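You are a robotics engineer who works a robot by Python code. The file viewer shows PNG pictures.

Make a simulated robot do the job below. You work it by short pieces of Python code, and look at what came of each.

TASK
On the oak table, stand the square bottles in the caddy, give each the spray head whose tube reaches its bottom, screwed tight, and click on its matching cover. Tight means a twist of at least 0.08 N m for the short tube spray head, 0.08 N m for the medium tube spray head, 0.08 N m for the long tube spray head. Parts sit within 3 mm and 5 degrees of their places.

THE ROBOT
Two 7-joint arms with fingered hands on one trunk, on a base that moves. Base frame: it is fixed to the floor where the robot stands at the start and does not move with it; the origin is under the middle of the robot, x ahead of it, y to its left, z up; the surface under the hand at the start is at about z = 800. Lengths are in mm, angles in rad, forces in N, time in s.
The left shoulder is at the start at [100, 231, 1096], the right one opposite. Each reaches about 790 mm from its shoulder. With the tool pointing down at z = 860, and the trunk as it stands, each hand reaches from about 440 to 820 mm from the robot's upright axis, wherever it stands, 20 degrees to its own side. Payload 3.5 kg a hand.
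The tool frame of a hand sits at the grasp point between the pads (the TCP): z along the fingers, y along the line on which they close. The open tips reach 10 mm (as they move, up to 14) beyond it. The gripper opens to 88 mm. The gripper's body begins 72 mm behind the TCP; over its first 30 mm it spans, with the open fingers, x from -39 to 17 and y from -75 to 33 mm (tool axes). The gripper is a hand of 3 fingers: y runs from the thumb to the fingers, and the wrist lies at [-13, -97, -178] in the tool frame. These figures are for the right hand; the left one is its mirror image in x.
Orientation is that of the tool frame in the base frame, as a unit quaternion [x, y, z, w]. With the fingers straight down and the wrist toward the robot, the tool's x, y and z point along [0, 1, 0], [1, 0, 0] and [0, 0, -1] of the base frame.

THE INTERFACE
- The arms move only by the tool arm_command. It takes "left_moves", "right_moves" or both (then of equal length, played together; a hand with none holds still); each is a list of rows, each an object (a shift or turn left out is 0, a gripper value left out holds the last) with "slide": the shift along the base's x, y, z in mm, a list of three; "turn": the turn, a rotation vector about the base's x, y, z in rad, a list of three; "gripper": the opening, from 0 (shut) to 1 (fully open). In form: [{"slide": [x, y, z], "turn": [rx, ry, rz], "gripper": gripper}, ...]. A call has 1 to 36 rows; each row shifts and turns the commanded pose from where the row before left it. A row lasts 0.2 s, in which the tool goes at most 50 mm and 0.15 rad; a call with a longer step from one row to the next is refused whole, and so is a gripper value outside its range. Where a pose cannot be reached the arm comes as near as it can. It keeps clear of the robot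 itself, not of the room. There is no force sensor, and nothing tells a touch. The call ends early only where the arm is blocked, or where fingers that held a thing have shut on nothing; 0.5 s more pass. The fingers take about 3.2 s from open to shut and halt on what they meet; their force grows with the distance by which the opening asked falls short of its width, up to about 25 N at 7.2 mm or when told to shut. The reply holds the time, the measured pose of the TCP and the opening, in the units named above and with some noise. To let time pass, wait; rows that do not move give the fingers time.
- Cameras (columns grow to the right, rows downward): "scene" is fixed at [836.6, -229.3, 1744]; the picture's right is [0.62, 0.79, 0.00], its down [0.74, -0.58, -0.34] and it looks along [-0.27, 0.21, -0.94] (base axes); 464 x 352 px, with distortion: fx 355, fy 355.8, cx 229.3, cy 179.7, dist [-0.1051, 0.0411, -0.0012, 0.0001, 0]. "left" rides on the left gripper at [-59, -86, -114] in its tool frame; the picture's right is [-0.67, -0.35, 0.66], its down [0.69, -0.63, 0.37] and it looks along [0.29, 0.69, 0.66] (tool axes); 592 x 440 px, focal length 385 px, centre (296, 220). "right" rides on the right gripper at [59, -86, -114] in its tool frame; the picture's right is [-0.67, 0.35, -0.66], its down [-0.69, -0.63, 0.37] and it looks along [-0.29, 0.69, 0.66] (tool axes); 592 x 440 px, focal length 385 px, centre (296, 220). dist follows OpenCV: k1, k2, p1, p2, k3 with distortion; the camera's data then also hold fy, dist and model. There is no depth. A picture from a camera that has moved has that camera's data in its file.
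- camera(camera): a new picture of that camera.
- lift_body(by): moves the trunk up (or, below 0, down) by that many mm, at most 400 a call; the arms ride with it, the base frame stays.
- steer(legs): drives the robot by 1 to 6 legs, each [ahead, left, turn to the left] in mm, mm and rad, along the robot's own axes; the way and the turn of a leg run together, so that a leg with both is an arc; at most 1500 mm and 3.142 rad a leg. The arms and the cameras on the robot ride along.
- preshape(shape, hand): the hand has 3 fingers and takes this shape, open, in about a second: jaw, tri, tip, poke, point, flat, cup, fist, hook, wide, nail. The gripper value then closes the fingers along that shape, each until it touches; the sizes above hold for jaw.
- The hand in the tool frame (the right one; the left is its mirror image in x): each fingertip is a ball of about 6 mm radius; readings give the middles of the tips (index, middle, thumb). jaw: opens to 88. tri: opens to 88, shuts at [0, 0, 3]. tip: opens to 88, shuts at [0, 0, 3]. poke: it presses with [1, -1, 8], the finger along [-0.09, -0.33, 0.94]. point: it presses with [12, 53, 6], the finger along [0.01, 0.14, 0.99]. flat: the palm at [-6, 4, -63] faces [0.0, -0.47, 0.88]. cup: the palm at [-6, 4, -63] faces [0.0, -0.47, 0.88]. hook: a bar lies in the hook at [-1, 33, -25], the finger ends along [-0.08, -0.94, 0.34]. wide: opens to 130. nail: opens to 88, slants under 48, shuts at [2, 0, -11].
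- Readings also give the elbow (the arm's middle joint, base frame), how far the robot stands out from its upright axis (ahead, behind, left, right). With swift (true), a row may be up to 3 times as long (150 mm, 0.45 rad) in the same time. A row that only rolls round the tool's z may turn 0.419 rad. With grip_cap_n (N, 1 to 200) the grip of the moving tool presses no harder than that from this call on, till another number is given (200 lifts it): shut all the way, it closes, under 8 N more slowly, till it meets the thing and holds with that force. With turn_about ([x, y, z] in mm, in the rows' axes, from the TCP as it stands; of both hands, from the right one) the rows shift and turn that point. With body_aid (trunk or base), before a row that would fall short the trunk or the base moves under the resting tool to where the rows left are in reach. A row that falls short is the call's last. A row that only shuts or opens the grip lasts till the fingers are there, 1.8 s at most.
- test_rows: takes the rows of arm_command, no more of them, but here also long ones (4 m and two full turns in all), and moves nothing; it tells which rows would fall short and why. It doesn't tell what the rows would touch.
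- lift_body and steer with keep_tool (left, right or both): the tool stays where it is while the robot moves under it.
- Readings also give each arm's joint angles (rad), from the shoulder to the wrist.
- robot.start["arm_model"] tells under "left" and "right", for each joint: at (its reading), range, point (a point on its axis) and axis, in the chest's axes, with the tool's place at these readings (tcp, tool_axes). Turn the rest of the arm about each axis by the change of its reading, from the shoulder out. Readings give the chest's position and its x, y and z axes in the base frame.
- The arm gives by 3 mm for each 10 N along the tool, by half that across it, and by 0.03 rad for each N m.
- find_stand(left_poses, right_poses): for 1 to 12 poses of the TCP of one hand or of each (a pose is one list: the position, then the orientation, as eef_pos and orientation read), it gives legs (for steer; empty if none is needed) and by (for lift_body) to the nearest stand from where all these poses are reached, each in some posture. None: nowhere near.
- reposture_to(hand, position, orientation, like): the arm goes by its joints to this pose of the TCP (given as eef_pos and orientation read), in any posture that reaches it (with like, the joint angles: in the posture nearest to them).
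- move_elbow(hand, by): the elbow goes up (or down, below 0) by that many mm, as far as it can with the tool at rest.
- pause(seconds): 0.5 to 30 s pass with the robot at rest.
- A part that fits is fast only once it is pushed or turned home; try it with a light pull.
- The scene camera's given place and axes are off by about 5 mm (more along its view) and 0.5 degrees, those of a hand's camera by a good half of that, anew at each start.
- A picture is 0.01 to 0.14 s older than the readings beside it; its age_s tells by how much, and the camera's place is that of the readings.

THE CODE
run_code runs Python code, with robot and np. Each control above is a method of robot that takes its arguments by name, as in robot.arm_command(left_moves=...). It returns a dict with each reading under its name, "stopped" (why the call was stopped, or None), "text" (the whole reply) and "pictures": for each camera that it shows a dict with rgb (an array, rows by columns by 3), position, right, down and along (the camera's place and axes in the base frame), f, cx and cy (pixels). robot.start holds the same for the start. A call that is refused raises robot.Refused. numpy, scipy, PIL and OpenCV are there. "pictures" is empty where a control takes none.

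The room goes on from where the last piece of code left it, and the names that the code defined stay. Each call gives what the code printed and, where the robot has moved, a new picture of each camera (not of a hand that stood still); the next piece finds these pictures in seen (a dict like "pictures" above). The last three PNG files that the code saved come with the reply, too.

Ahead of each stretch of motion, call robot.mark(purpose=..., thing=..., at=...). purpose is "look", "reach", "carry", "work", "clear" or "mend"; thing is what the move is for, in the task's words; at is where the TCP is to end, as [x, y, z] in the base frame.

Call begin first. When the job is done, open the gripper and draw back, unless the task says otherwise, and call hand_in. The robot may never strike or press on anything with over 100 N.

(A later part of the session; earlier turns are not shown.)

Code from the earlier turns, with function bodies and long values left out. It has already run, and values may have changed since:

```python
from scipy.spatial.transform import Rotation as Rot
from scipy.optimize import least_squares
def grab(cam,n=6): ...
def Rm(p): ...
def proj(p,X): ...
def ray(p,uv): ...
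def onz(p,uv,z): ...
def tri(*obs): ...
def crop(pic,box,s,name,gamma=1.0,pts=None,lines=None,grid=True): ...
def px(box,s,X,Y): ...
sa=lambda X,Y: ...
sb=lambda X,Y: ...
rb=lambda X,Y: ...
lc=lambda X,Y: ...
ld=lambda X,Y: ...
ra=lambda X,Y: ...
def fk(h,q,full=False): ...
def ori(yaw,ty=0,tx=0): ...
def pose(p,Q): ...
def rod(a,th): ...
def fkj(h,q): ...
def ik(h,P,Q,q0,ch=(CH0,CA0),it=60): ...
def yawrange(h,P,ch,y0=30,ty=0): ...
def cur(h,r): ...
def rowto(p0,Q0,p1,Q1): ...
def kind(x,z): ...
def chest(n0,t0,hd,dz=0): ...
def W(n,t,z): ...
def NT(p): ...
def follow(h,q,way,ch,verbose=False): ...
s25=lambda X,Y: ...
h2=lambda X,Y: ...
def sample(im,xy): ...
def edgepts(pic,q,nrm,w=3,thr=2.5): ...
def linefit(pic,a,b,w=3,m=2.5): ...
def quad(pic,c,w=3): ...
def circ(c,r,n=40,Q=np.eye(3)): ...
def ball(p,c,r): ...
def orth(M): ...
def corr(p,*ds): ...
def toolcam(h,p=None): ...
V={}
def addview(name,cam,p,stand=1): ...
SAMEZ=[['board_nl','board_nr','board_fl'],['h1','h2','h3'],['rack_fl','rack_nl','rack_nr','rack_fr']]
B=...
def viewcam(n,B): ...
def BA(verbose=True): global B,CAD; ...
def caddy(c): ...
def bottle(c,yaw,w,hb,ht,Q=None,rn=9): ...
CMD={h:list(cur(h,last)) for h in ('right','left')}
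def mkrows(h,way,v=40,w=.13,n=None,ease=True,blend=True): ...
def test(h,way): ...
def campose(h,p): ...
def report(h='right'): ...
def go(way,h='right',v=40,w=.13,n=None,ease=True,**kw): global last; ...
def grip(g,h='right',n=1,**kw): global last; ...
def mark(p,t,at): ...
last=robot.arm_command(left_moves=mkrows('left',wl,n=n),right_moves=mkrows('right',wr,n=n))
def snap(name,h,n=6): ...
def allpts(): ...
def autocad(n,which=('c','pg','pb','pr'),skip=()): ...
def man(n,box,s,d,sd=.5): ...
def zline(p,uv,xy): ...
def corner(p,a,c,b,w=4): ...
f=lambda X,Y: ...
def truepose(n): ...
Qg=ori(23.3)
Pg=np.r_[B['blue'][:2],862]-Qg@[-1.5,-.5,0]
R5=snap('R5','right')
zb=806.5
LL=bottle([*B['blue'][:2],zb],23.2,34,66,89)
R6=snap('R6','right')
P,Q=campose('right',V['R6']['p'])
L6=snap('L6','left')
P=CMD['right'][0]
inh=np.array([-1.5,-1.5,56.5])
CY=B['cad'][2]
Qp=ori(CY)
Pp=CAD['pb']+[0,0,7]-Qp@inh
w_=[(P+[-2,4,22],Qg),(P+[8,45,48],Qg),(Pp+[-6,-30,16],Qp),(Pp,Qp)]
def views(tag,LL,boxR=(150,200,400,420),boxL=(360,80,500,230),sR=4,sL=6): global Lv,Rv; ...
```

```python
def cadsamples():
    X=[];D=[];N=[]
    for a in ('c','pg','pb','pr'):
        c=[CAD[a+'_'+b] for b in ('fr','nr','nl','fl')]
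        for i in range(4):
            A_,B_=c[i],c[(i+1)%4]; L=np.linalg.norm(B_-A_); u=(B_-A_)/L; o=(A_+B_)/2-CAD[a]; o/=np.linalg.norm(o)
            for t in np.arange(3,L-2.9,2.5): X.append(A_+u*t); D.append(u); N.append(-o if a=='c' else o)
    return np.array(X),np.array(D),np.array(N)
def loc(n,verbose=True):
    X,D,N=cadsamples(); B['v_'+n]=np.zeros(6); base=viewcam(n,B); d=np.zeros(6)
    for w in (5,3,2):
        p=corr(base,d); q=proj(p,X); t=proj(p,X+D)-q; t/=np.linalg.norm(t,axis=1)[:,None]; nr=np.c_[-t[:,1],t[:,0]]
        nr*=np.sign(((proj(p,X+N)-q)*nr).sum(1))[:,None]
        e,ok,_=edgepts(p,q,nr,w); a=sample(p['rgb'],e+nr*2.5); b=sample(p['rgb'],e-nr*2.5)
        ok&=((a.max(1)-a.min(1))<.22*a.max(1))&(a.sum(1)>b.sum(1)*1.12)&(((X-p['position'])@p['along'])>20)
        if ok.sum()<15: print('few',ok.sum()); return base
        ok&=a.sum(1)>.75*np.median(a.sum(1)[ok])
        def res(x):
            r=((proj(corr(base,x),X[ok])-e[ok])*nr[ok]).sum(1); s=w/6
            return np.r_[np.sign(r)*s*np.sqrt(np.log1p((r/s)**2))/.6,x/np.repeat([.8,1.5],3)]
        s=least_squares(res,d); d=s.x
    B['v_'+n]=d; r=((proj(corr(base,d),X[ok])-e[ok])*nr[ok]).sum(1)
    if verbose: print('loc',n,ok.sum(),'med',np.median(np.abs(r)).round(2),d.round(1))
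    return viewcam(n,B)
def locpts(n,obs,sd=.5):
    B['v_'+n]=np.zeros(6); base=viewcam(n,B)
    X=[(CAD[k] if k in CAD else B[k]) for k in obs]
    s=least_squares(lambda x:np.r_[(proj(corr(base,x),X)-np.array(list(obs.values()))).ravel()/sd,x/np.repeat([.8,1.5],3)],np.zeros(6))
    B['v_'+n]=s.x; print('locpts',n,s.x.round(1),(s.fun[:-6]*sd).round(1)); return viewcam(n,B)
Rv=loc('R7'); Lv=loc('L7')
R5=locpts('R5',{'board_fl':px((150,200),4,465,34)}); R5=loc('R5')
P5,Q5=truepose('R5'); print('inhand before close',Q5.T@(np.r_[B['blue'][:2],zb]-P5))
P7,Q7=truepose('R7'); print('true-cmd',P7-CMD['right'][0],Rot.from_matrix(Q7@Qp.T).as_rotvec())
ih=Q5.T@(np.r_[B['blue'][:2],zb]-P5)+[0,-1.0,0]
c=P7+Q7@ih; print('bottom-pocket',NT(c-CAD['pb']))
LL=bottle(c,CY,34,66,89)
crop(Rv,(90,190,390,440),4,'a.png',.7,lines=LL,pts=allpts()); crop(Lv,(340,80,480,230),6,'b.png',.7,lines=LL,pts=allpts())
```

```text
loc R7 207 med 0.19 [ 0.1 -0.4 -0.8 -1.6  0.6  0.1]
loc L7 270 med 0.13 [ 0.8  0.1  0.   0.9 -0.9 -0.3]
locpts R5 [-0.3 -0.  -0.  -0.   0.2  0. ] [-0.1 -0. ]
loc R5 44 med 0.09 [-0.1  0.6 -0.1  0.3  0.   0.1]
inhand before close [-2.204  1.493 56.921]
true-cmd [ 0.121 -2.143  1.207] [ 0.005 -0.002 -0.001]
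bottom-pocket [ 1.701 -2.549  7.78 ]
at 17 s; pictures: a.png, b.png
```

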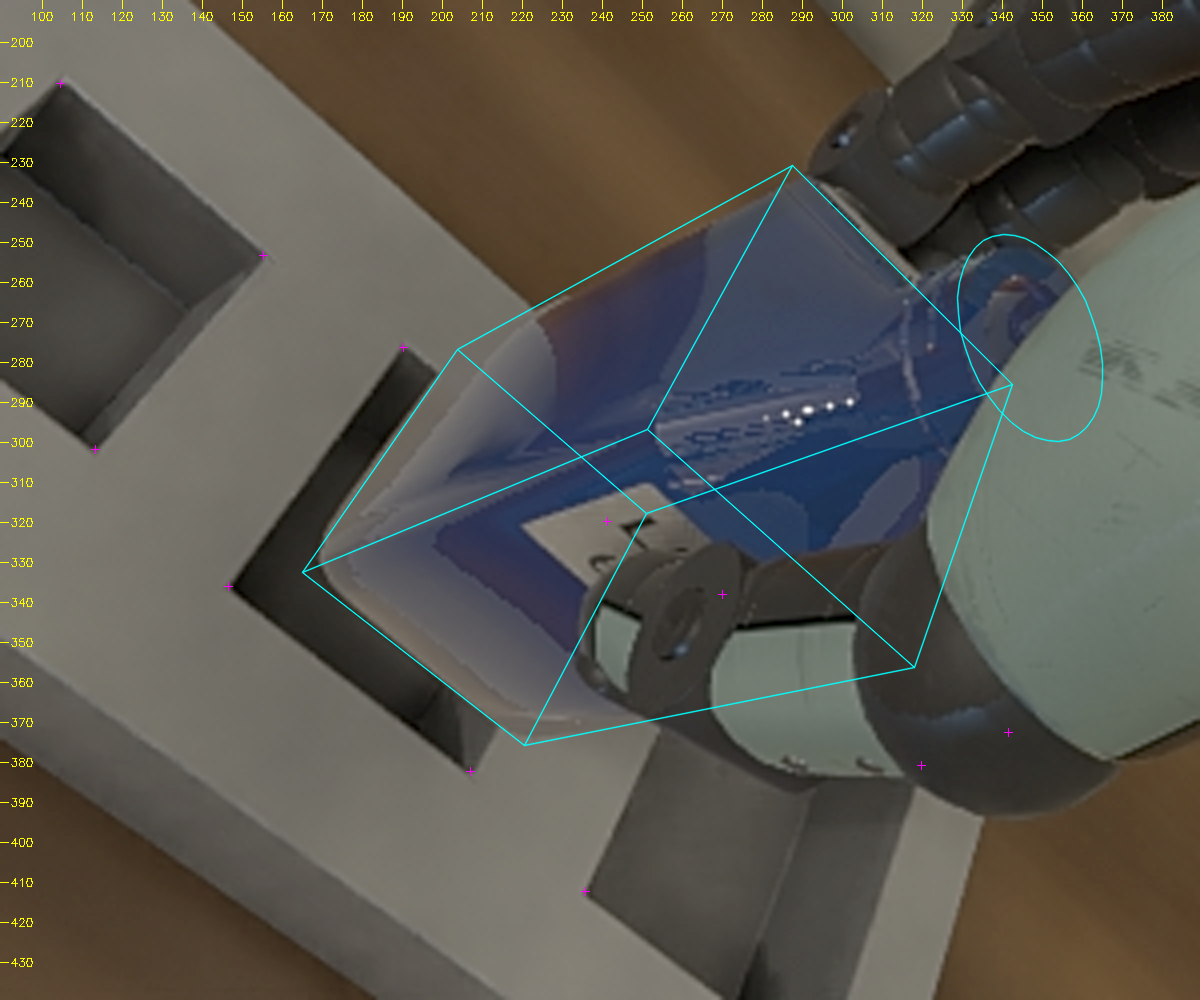

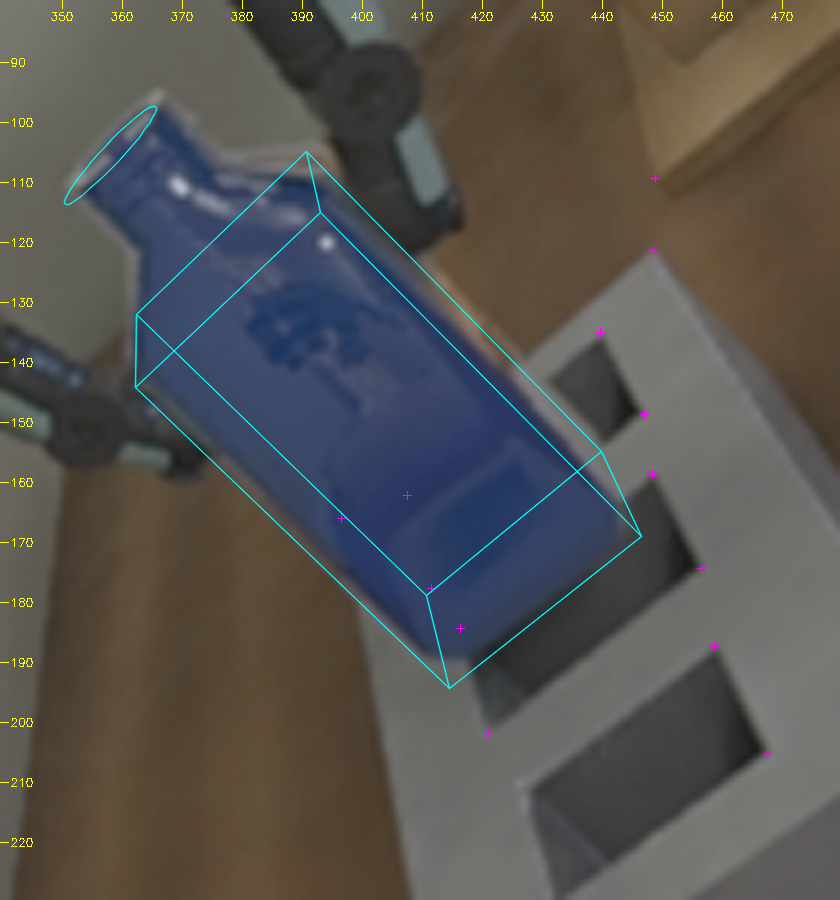

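```python
def dmove(dn=0,dt=0,dz=0,Q=None,v=15,**kw): go([(CMD['right'][0]+W(dn,dt,dz),CMD['right'][1] if Q is None else Q)],v=v,**kw)
def look(tag):
    global Rv,Lv,PT,QT
    snap('R'+tag,'right'); snap('L'+tag,'left'); Rv=loc('R'+tag); Lv=loc('L'+tag); PT,QT=truepose('R'+tag)
    print('true',PT,'true-cmd',PT-CMD['right'][0],(Rot.from_matrix(QT@CMD['right'][1].T).as_rotvec()*1000).round(0))
def show(LL=None,boxR=(90,190,390,440),boxL=(340,80,480,230),sR=4,sL=6,pts=None):
    crop(Rv,boxR,sR,'a.png',.7,lines=LL,pts=pts); crop(Lv,boxL,sL,'b.png',.7,lines=LL,pts=pts)
dmove(-1.6,2.5,-6.5)
look('8'); c=PT+QT@ih; print('bottom-pocket',NT(c-CAD['pb'])); show(bottle(c,CY,34,66,89))
```

```text
right stop None t 17.9 P [721.8  94.5 889.7] dP [ 0.2 -0.4  1. ] dR [ 4. -1. -0.] w 30.0 tips [[5.1, 19.6, 2.7], [-8.8, 20.8, 2.8], [-0.2, -23.4, 2.3]]
  q [1.415, 0.918, -0.998, 1.635, 1.36, -1.56, 1.47] elbow [ 433. -344. 1041.] chest [104.6, 82.7, 1078.2]
loc R8 204 med 0.18 [ 0.3 -0.8  0.3 -1.5  0.3  0.1]
loc L8 256 med 0.12 [ 0.8  0.2 -0.1  0.9 -1.  -0.3]
true [722.112  93.297 889.288] true-cmd [ 0.526 -1.636  0.627] [ 5. -3. -0.]
bottom-pocket [0.682 0.298 0.701]
at 18 s; pictures: scene, right, a.png, b.png
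```

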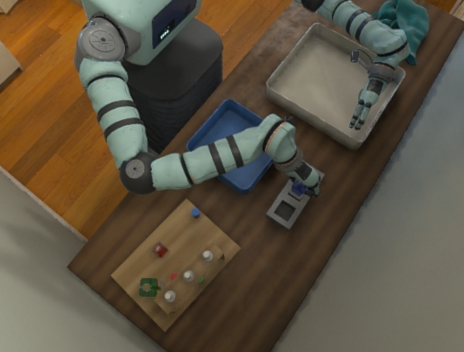

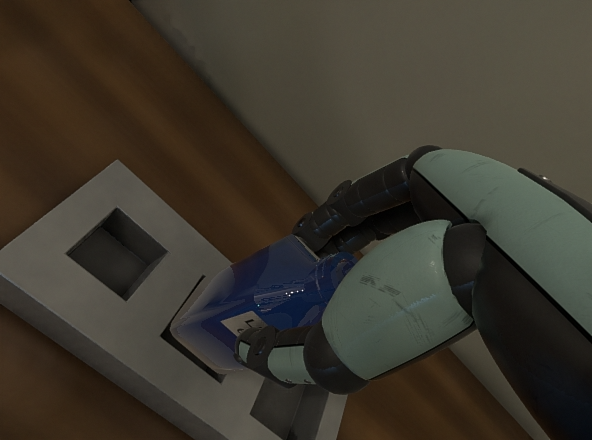

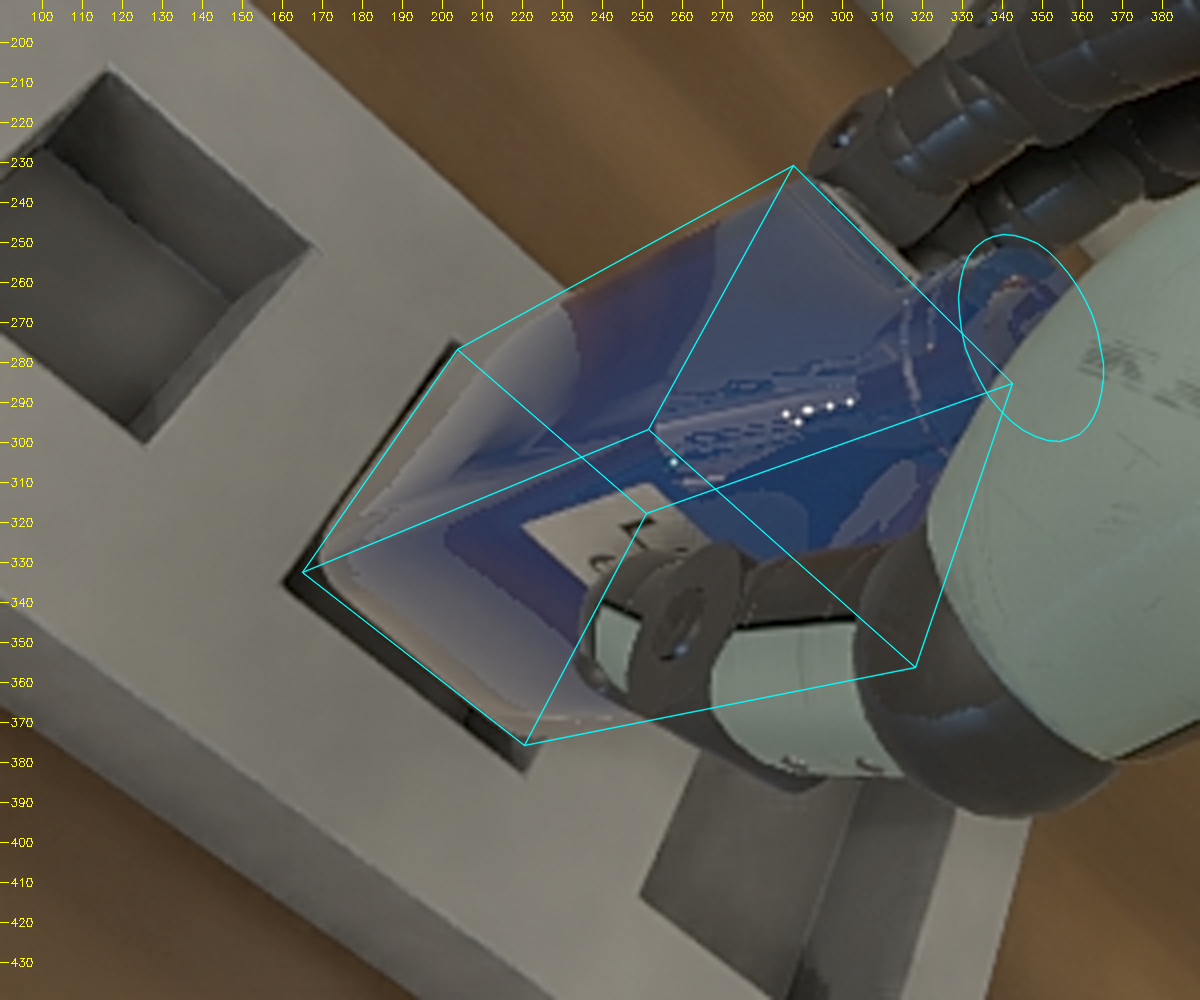

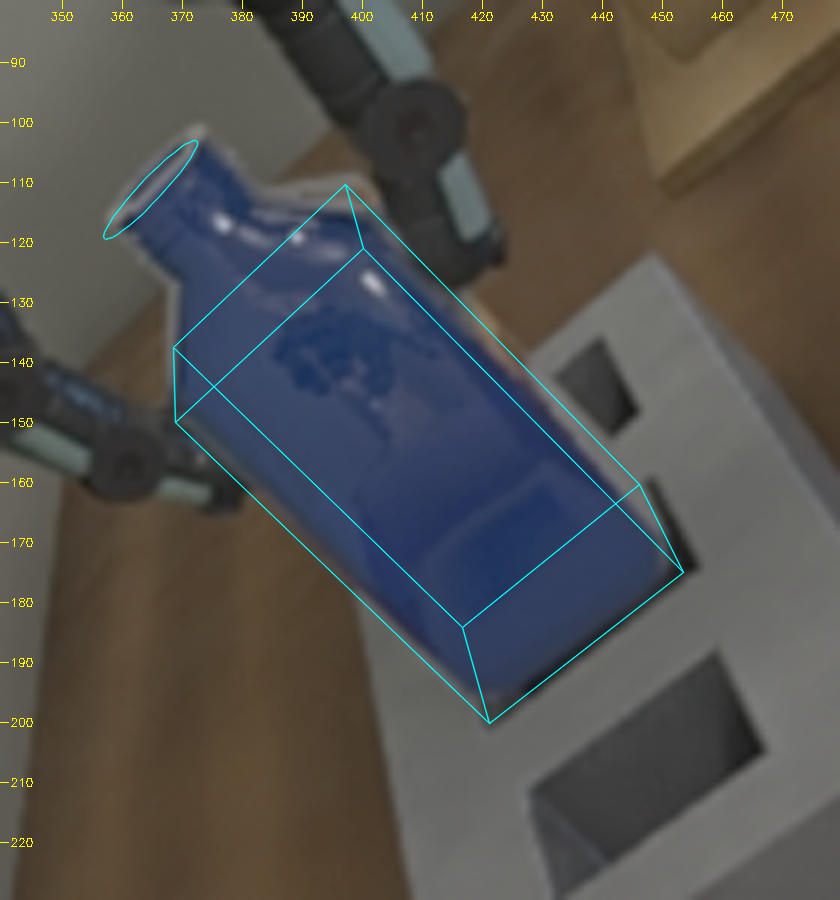

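```python
dmove(-.5,-.1,-25.2,v=10)
look('9'); c=PT+QT@ih; print('bottom-pocket',NT(c-CAD['pb'])); show(bottle(c,CY,34,66,89),boxL=(350,100,490,250))
```

```text
right stop None t 19.3 P [720.6  94.3 864.7] dP [-0.5 -0.4  1.2] dR [ 3. -2. -0.] w 30.2 tips [[5.1, 19.6, 2.7], [-8.8, 20.8, 2.8], [-0.2, -23.4, 2.3]]
  q [1.374, 0.899, -1.012, 1.628, 1.297, -1.518, 1.468] elbow [ 430. -345. 1029.] chest [104.7, 82.4, 1078.2]
loc R9 199 med 0.2 [-0.8  0.1  0.   0.5 -0.1 -0.1]
loc L9 234 med 0.1 [ 0.8  0.2 -0.2  0.9 -0.9 -0.3]
true [721.344  94.52  864.382] true-cmd [ 0.21  -0.178  0.922] [ 4. -4.  0.]
bottom-pocket [  0.302   1.627 -24.202]
at 19 s; pictures: scene, right, a.png, b.png
```

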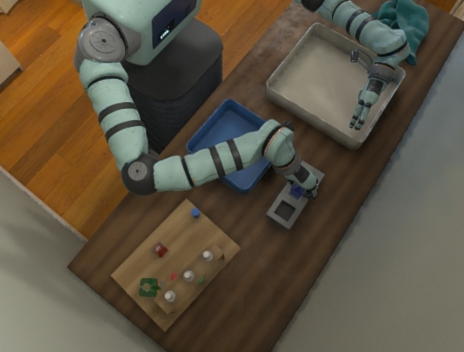

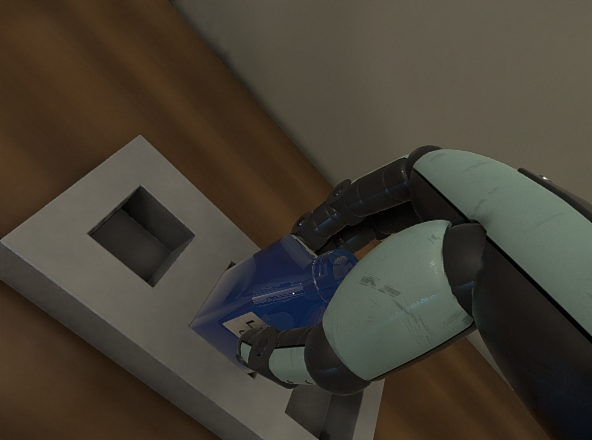

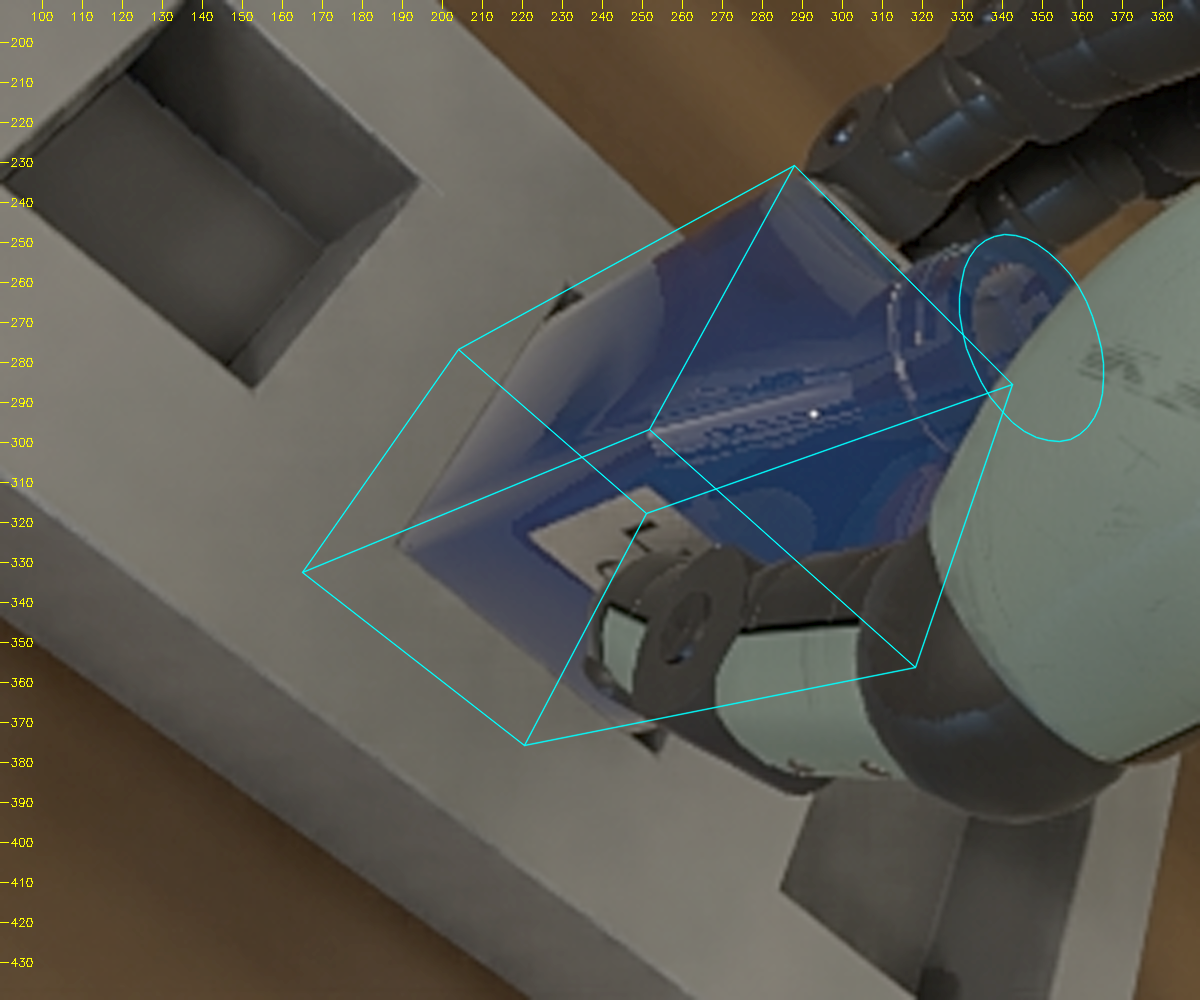

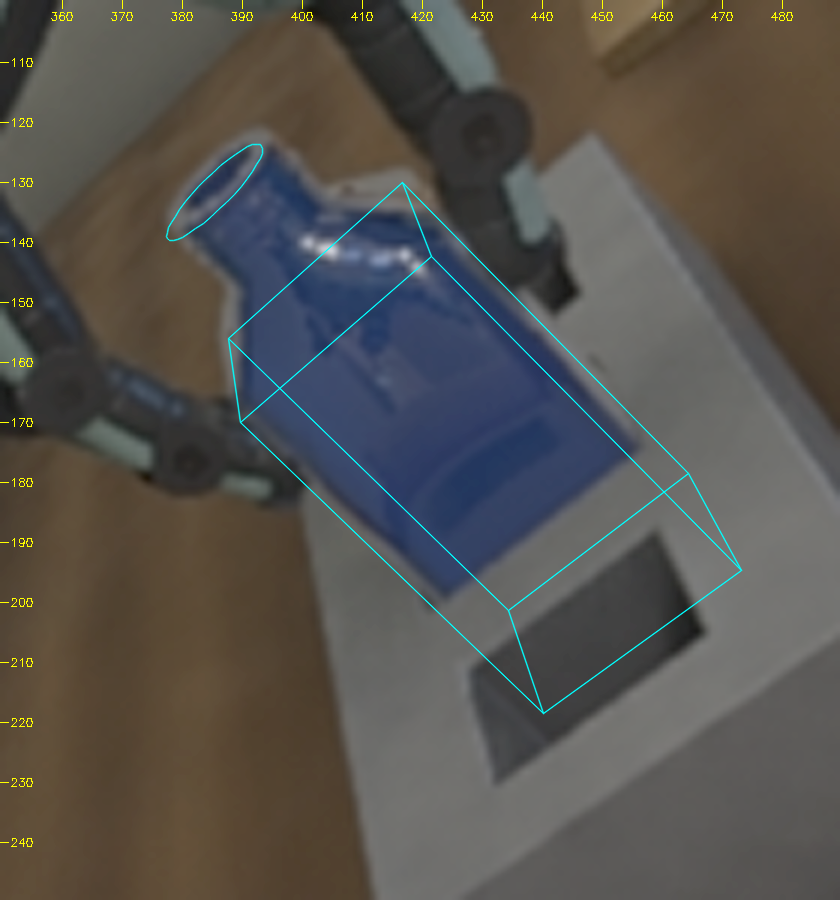

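```python
P=CMD['right'][0]
mark('clear','blue square bottle',P+[0,0,60])
grip(.58)
Qg=ori(11); Pg=np.r_[B['red'][:2],848]-Qg@[-1.5,0,0]
w_=[(P+[0,0,60],Qp),((690,20,945),ori(15)),((630,-160,945),ori(12)),(Pg+[0,0,62],Qg)]
print(test('right',w_))
mark('reach','red square bottle',Pg)
go(w_,v=42)
Rv=snap('R10','right'); print(campose('right',V['R10']['p'])[0]-CMD['right'][0])
crop(Rv,(80,200,380,440),4,'a.png',.7,lines=bottle([*B['red'][:2],zb],11,28,50,72),pts=allpts())
crop(Rv,(0,0,592,440),2,'b.png',.7,pts=allpts())
snap('L10','left'); Lv=loc('L10'); crop(Lv,(350,100,490,250),6,'c.png',.7,lines=bottle([*CAD['pb'][:2],808],CY,34,66,88))
```

```text
right stop None t 20.6 P [720.3  94.6 864.7] dP [-0.8 -0.1  1.2] dR [ 4. -1. -0.] w 49.6 tips [[4.8, 30.9, 3.1], [-9.5, 30.9, 3.5], [-0.2, -31.9, 1.8]]
  q [1.374, 0.899, -1.012, 1.628, 1.297, -1.518, 1.468] elbow [ 431. -343. 1030.] chest [104.5, 82.6, 1078.2]
every row is in reach
right stop None t 24.2 P [ 624.6 -280.4  911.6] dP [-0.3  1.   1.6] dR [1. 2. 1.] w 50.2 tips [[4.8, 30.9, 3.1], [-8.9, 31.4, 3.3], [-0.2, -31.9, 1.8]]
  q [0.871, 2.166, -1.026, 2.032, 1.785, -0.55, 0.599] elbow [ 158. -456. 1214.] chest [104.0, 80.2, 1076.7]
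[ 0.014  1.161 -0.938]
loc L10 255 med 0.11 [ 0.7  0.6 -0.3  0.8 -0.3  0.4]
at 24 s; pictures: scene, right, a.png, b.png, c.png
```

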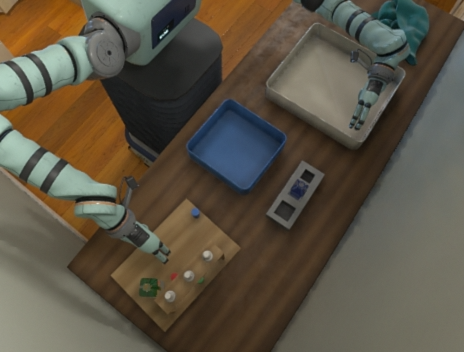

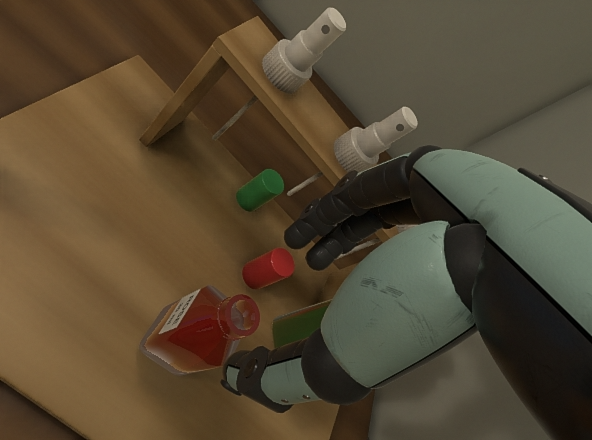

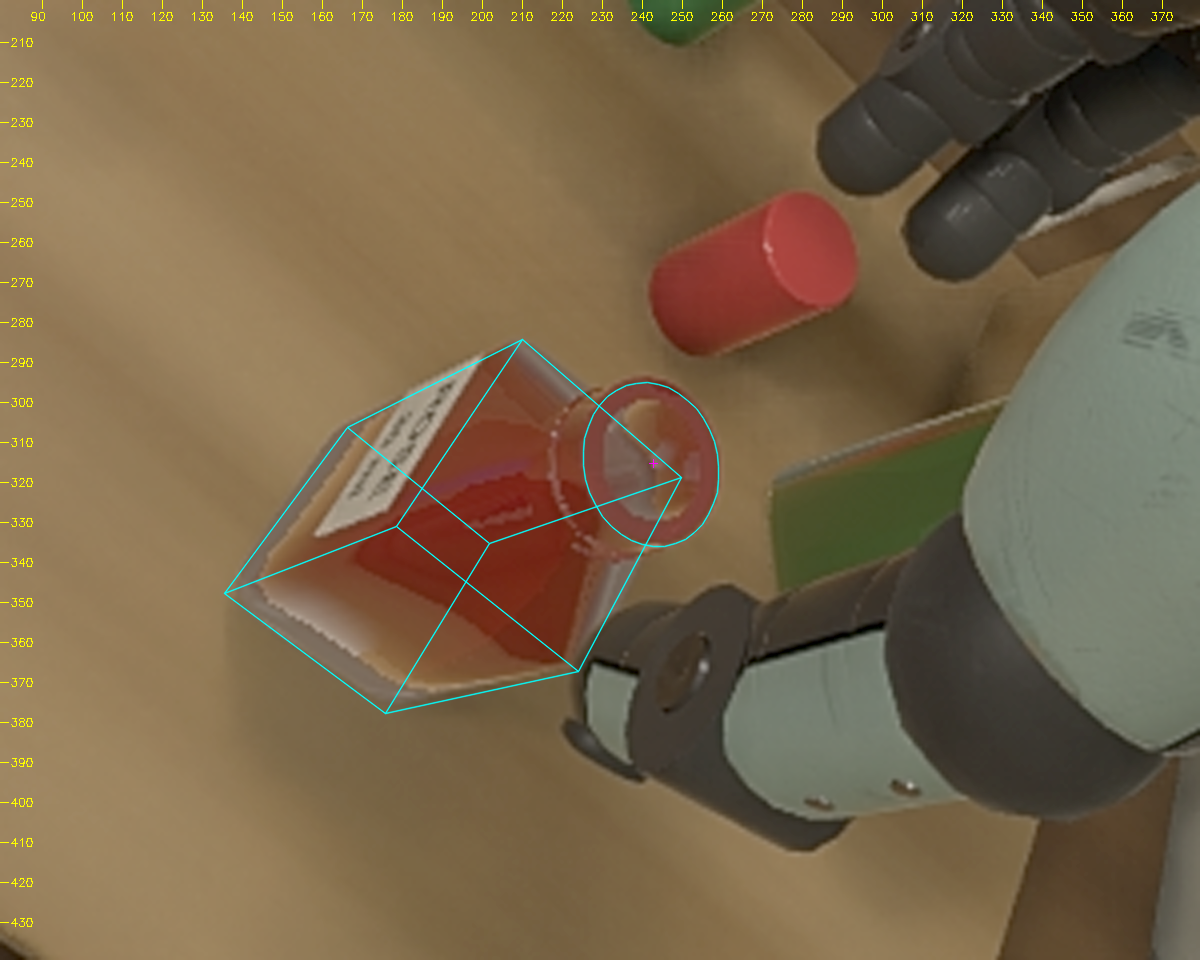

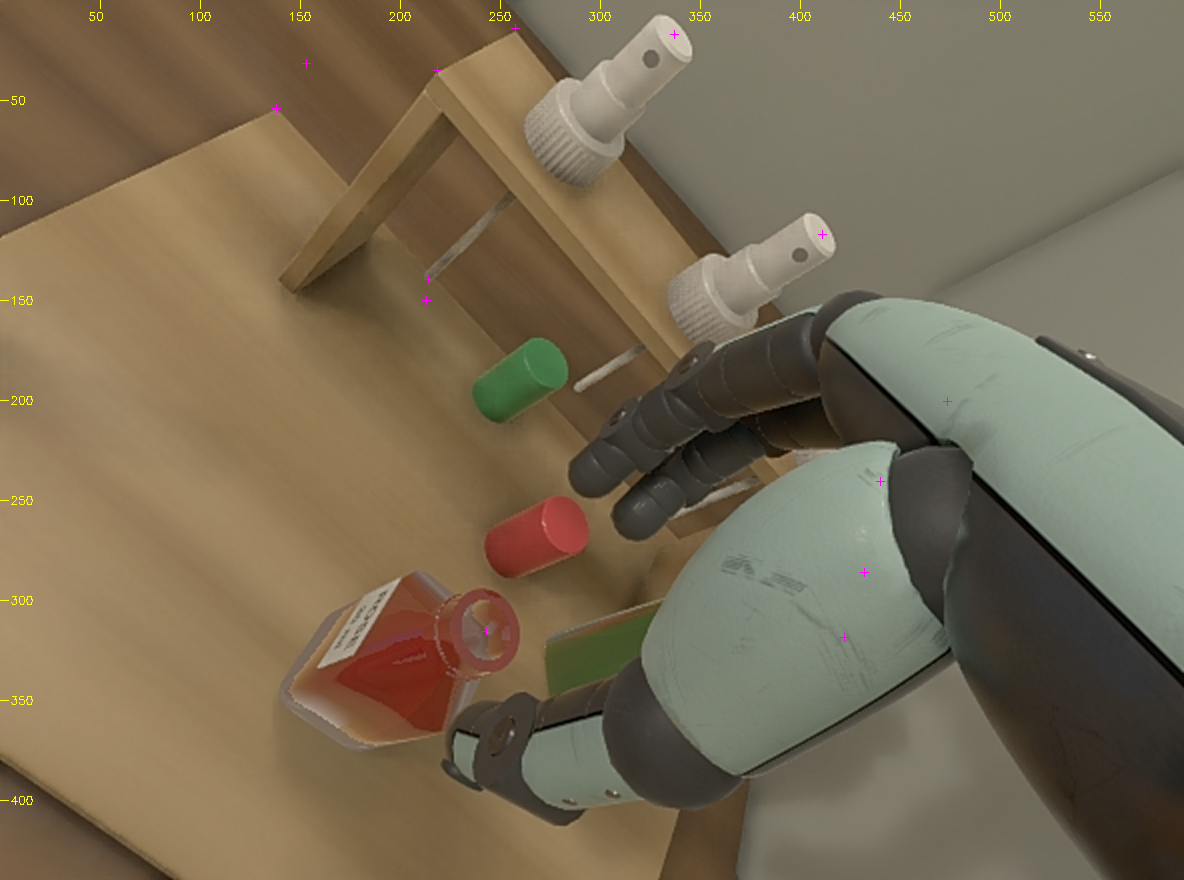

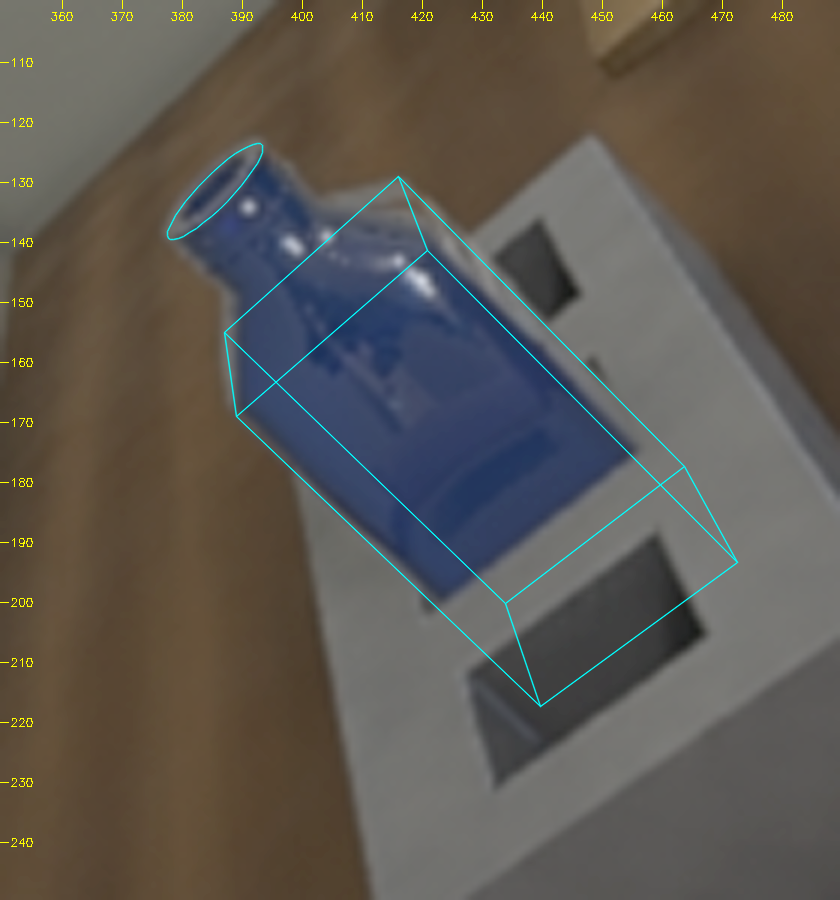

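```python
FIX={}
def BAadd():
    # run BA but keep the separately located views
    keep={n:V.pop(n) for n in list(V) if not V[n]['obs']}; kb={'v_'+n:B.pop('v_'+n) for n in keep if 'v_'+n in B}
    BA(); V.update(keep); B.update(kb)
B['greencov']=np.array([736.,-244,839]); B['redcov']=np.array([696.,-290,839])
V['R0']['obs']['greencov']=(ra(548,512),.5); V['R0']['obs']['redcov']=(ra(601,742),.5)
man('R10',(0,0),2,{'board_fl':(277,109),'rack_fl':(514,30),'rack_nl':(436,72),'h1':(672,38),'h2':(819,236),'tube1':(427,275),'greencov':(547,363)},.7)
man('R10',(80,200),4,{'redcov':(811,250),'red':(651,462)},.5)
autocad('R7',('pr',)); autocad('R9',('pr',))
BAadd()
Rv=viewcam('R10',B); f=lambda X,Y:px((80,200),4,X,Y)
for a,b in [((482,358),(387,510)),((410,392),(314,535))]:
    l=linefit(Rv,f(*a),f(*b),2); d=onz(Rv,l[0],840)-onz(Rv,l[1],840); print(np.degrees(np.arctan2(d[1],d[0])))
HP=[(0,12),(14,12),(14,7.5),(26,7.5),(26,6.5),(43,6.5)]
def rings(c,prof,Q=np.eye(3)): return [circ(np.array(c)+Q@[0,0,z],r,Q=Q) for z,r in prof]
zr=B['rack_fl'][2]
crop(Rv,(250,0,360,100),10,'a.png',.9,lines=rings([*B['h1'][:2],zr],HP))
crop(viewcam('R4',B),(395,380,515,440),9,'b.png',.7,lines=rings([*B['h1'][:2],zr],HP))
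CP=[(0,9.5),(32,9.5)]
crop(Rv,(225,160,305,300),8,'c.png',.7,lines=rings([*B['greencov'][:2],zb],CP)+rings([*B['redcov'][:2],zb],CP))
print(test('right',[(Pg,Qg),(Pg+[0,0,70],Qg),((670,-100,935),Qp),((700,142,935),Qp),((700,142,850),Qp)]))
```

```text
sc rms 0.22 [] {}
R0 rms 0.26 [ 0.  -0.1  0.3 -0.1 -0.2 -0.5] {}
L0 rms 0.24 [ 0.2  0.3 -0.1  0.5 -0.4 -0.3] {}
R1 rms 0.18 [ 0.4  0.2 -0.2 -0.3 -0.7  0.2] {}
L1 rms 0.17 [ 0.1  0.  -0.1  0.1 -0.3  0.1] {}
R2 rms 0.19 [ 0.4  0.1  0.   0.9 -1.2 -1. ] {}
L2 rms 0.22 [-0.3 -0.3  0.1 -0.4  0.5  0.3] {}
R3 rms 0.2 [-0.1  0.4  0.2  0.5  0.1  0.2] {}
L3 rms 0.24 [-0.3 -0.3  0.  -0.4  0.3 -0.2] {}
R4 rms 0.23 [-0.5  0.1 -0.8 -0.3  0.8 -0. ] {}
R7 rms 0.17 [-0.4 -0.3  0.5 -0.5  0.4  0.4] {}
R9 rms 0.17 [-0.7  0.3  0.9  0.2  0.5  0.4] {}
R10 rms 0.25 [ 0.3 -0.3 -0.8 -0.2 -0.   0.3] {}
scene [ 2.9  0.5 15.1  5.   0.5 -5.8] +- [3.2 3.3 1.7 3.7 3.4 2.2]
right [-1.1 -0.6  2.6 -1.5 -6.9 -0.9] +- [0.5 0.5 0.7 1.6 1.5 1.5]
left [-0.2  0.8 -0.7  2.6 -1.2 -0.5] +- [0.6 0.6 1.  1.9 1.6 1.5]
st [-0.7 -0.2 -0.1] +- [0.8 1.1 1.4]
cad [724.2  86.2  16.6 832.   72.1 183.9 -56.    4.9  59.9  43.   36.9  31.1] +- [0.5 0.4 0.1 0.6 0.2 0.3 0.1 0.1 0.1 0.1 0.1 0.1]
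board_nl [ 545.1 -147.9  807. ] +- [0.6 0.6 0.7]
board_nr [ 589.5 -423.3  807. ] +- [1.1 1.  0.7]
board_fl [ 741.9 -115.8  807. ] +- [0.6 0.5 0.7]
bluecov [ 599.1 -153.7  839.6] +- [0.5 0.6 0.8]
h1 [ 720.2 -200.4  949.8] +- [0.8 0.5 0.7]
h2 [ 729.3 -259.9  949.8] +- [1.  0.6 0.7]
h3 [ 739.  -318.7  949.8] +- [1.1 0.8 0.7]
red [ 625.3 -282.5  878.6] +- [0.6 0.6 0.9]
green [ 689.2 -350.   910.9] +- [1.2 0.9 1.5]
rack_fl [ 737.4 -165.   907.4] +- [0.7 0.5 0.6]
rack_nl [ 694.4 -172.2  907.4] +- [0.6 0.5 0.6]
rack_nr [ 722.6 -352.8  907.4] +- [1.1 0.9 0.6]
rack_fr [ 765.8 -346.6  907.4] +- [1.1 0.9 0.6]
tube1 [ 720.4 -199.9  837.9] +- [0.9 0.6 1.1]
blue_old [ 656.3 -216.4  895.3] +- [0.9 0.6 1.4]
blue [ 670.8 -157.6  896. ] +- [0.7 0.6 0.9]
greencov [ 737.6 -246.8  842.6] +- [4.6 0.7 4.4]
redcov [ 701.8 -292.5  837.6] +- [3.1 1.  3.5]
13.485507452322521
13.653372695239348
every row is in reach
at 24 s; pictures: scene, a.png, b.png, c.png
```

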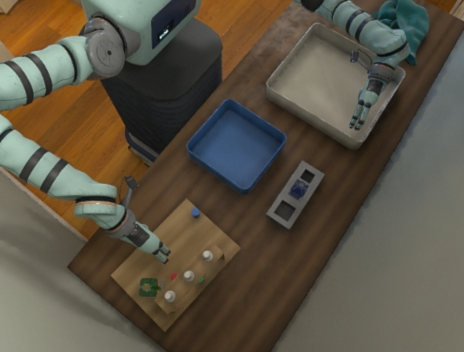

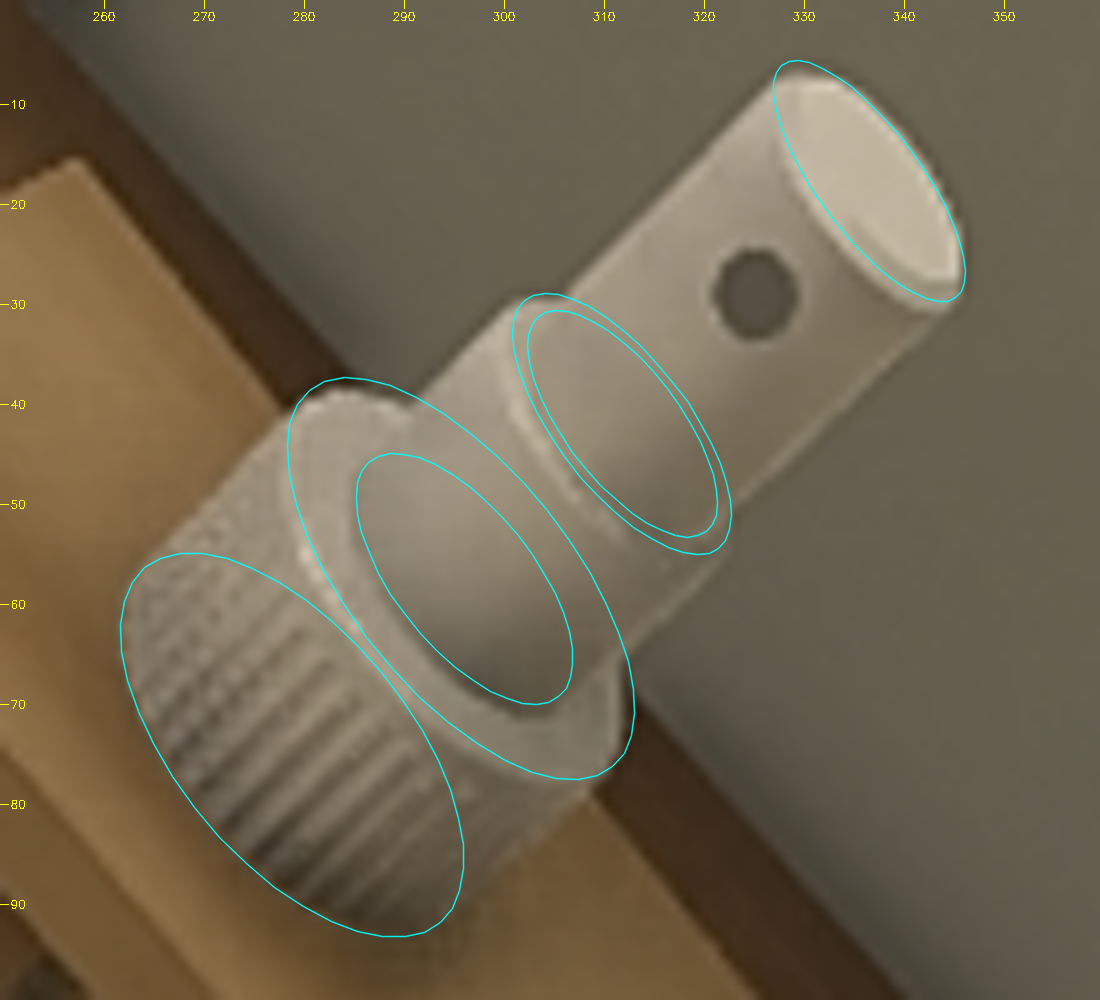

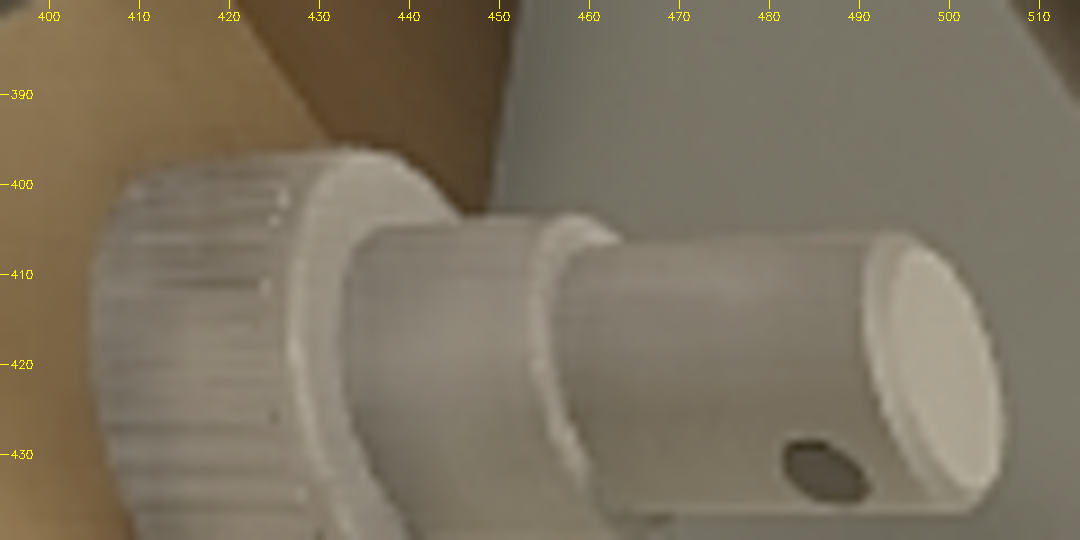

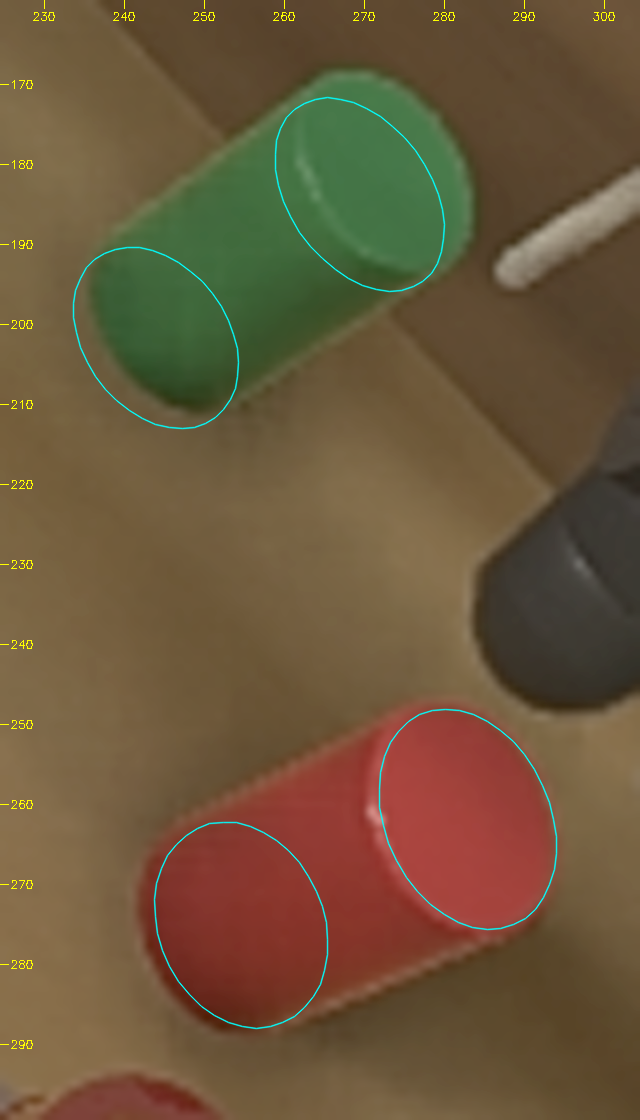

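```python
SAMEZ.append(['bluecov','greencov','redcov']); zb=806.9
PT,QT=truepose('R10'); e=PT-CMD['right'][0]; print(e)
Qg=ori(13.5); Pg=np.r_[B['red'][:2],849]-Qg@[-1.5,0,0]
go([(Pg-e*[1,1,0]+[0,0,35],Qg),(Pg-e*[1,1,0],Qg)],v=22)
Rv=snap('R11','right'); print(campose('right',V['R11']['p'])[0]-CMD['right'][0])
crop(Rv,(0,0,592,440),2,'a.png',.7,lines=bottle([*B['red'][:2],zb],13.5,28,50,72),pts=allpts())
```

```text
[-0.252  1.354 -0.114]
right stop None t 25.6 P [ 624.6 -281.7  848.8] dP [-0.6  0.7 -0.2] dR [-0.  3. -2.] w 50.2 tips [[4.8, 30.9, 3.1], [-8.9, 31.4, 3.3], [-0.2, -31.9, 1.8]]
  q [0.787, 2.056, -1.094, 2.007, 1.499, -0.401, 0.7] elbow [ 179. -469. 1189.] chest [104.2, 80.1, 1076.7]
[-0.308  0.012 -0.679]
at 26 s; pictures: scene, right, a.png
```

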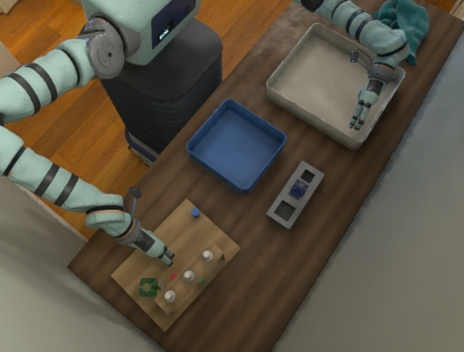

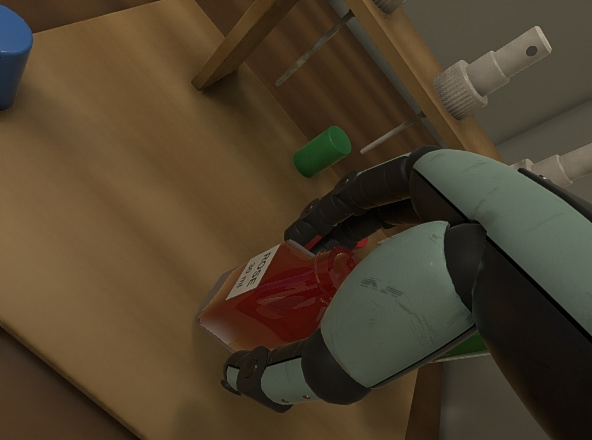

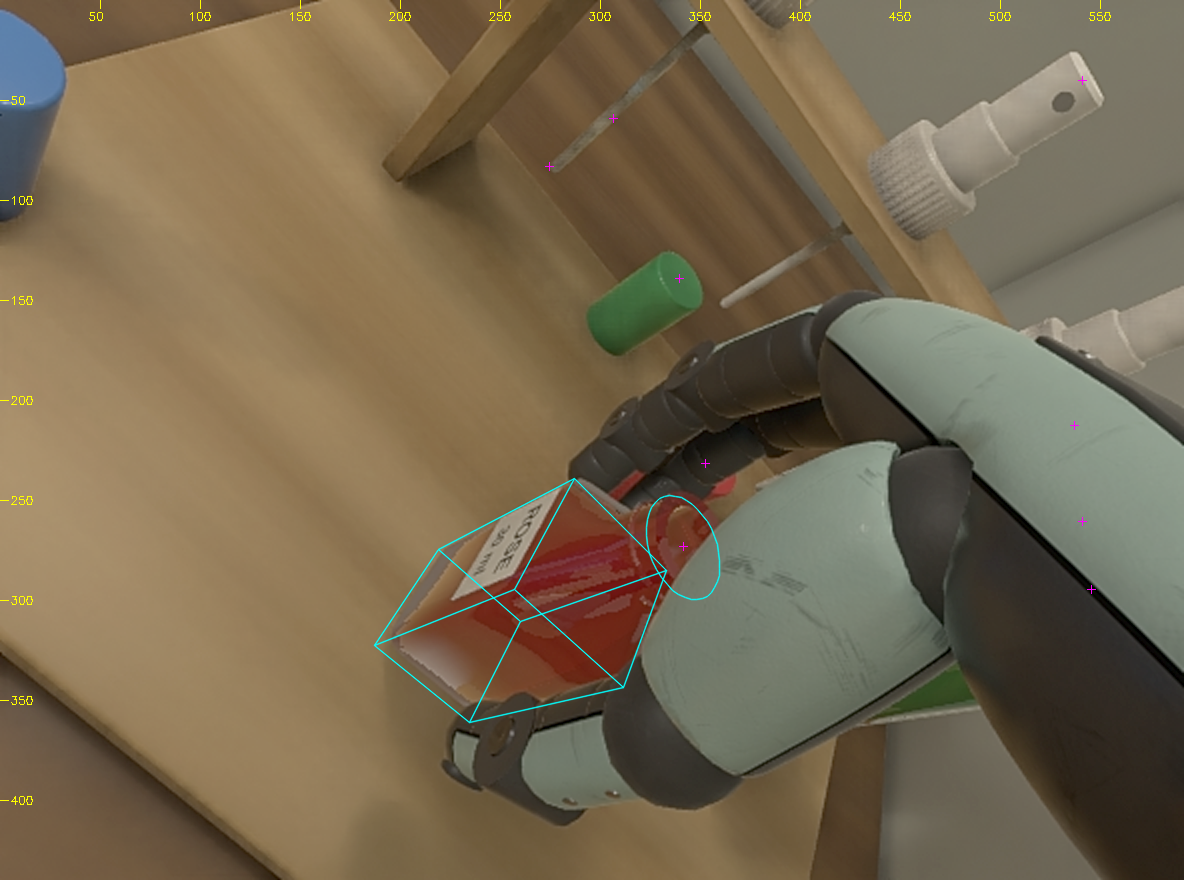

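```python
man('R11',(0,0),2,{'h2':(1088,78),'tube1':(553,169),'greencov':(681,281)},.7)
Rv=locpts('R11',{k:V['R11']['obs'][k][0] for k in ('h2','tube1')})
P5,Q5=truepose('R11'); ih=Q5.T@(np.r_[B['red'][:2],zb]-P5); print('inhand',ih)
grip(0,grip_cap_n=14)
assert 22<last['right_gripper_width']<30
P=CMD['right'][0]
Pp=CAD['pr']+[0,0,5]-Qp@ih+[0,1.2,0]
w_=[(P+[0,0,30],Qg),(P+[5,40,75],Qg),((680,30,955),Qp),((Pp[0]-2,Pp[1]-8,950),Qp),(Pp+[0,0,45],Qp),(Pp,Qp)]
print(test('right',w_))
mark('carry','red square bottle',Pp-[0,0,29])
go(w_,v=40)
look('12'); c=PT+QT@ih; print('bottom-pocket',NT(c-CAD['pr'])); show(bottle(c,CY,28,50,72),boxL=(360,110,500,260))
```

```text
locpts R11 [-0.8 -0.3  0.6 -1.   1.4 -1.6] [-0.   0.7 -0.1 -1.1]
inhand [-1.101  0.152 40.489]
right stop None t 27.5 P [ 624.5 -281.9  849.1] dP [-0.7  0.5  0.1] dR [-0.  3. -2.] w 24.6 tips [[5.5, 17.2, 2.9], [-10.2, 17.3, 3.1], [0.6, -21.8, 1.5]]
  q [0.787, 2.058, -1.094, 2.007, 1.499, -0.401, 0.7] elbow [ 179. -469. 1189.] chest [104.1, 80.2, 1076.7]
every row is in reach
right stop None t 31.8 P [707.6 146.1 876.4] dP [ 1.   0.3 -1.1] dR [ 7. -0. -0.] w 24.5 tips [[4.8, 15.6, 2.4], [-8.8, 17.3, 2.8], [0.6, -21.8, 1.5]]
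  q [1.459, 0.78, -1.061, 1.571, 1.311, -1.585, 1.562] elbow [ 455. -307. 1036.] chest [103.8, 82.4, 1080.2]
loc R12 113 med 0.23 [ 1.7 -0.6 -1.1 -0.6 -0.9  1. ]
loc L12 205 med 0.11 [ 0.4  0.5 -0.1  1.2 -1.  -1. ]
true [707.765 144.953 877.693] true-cmd [ 1.169 -0.86   0.215] [ 5. -2. -2.]
bottom-pocket [1.345 0.168 5.211]
at 32 s; pictures: scene, right, a.png, b.png
```

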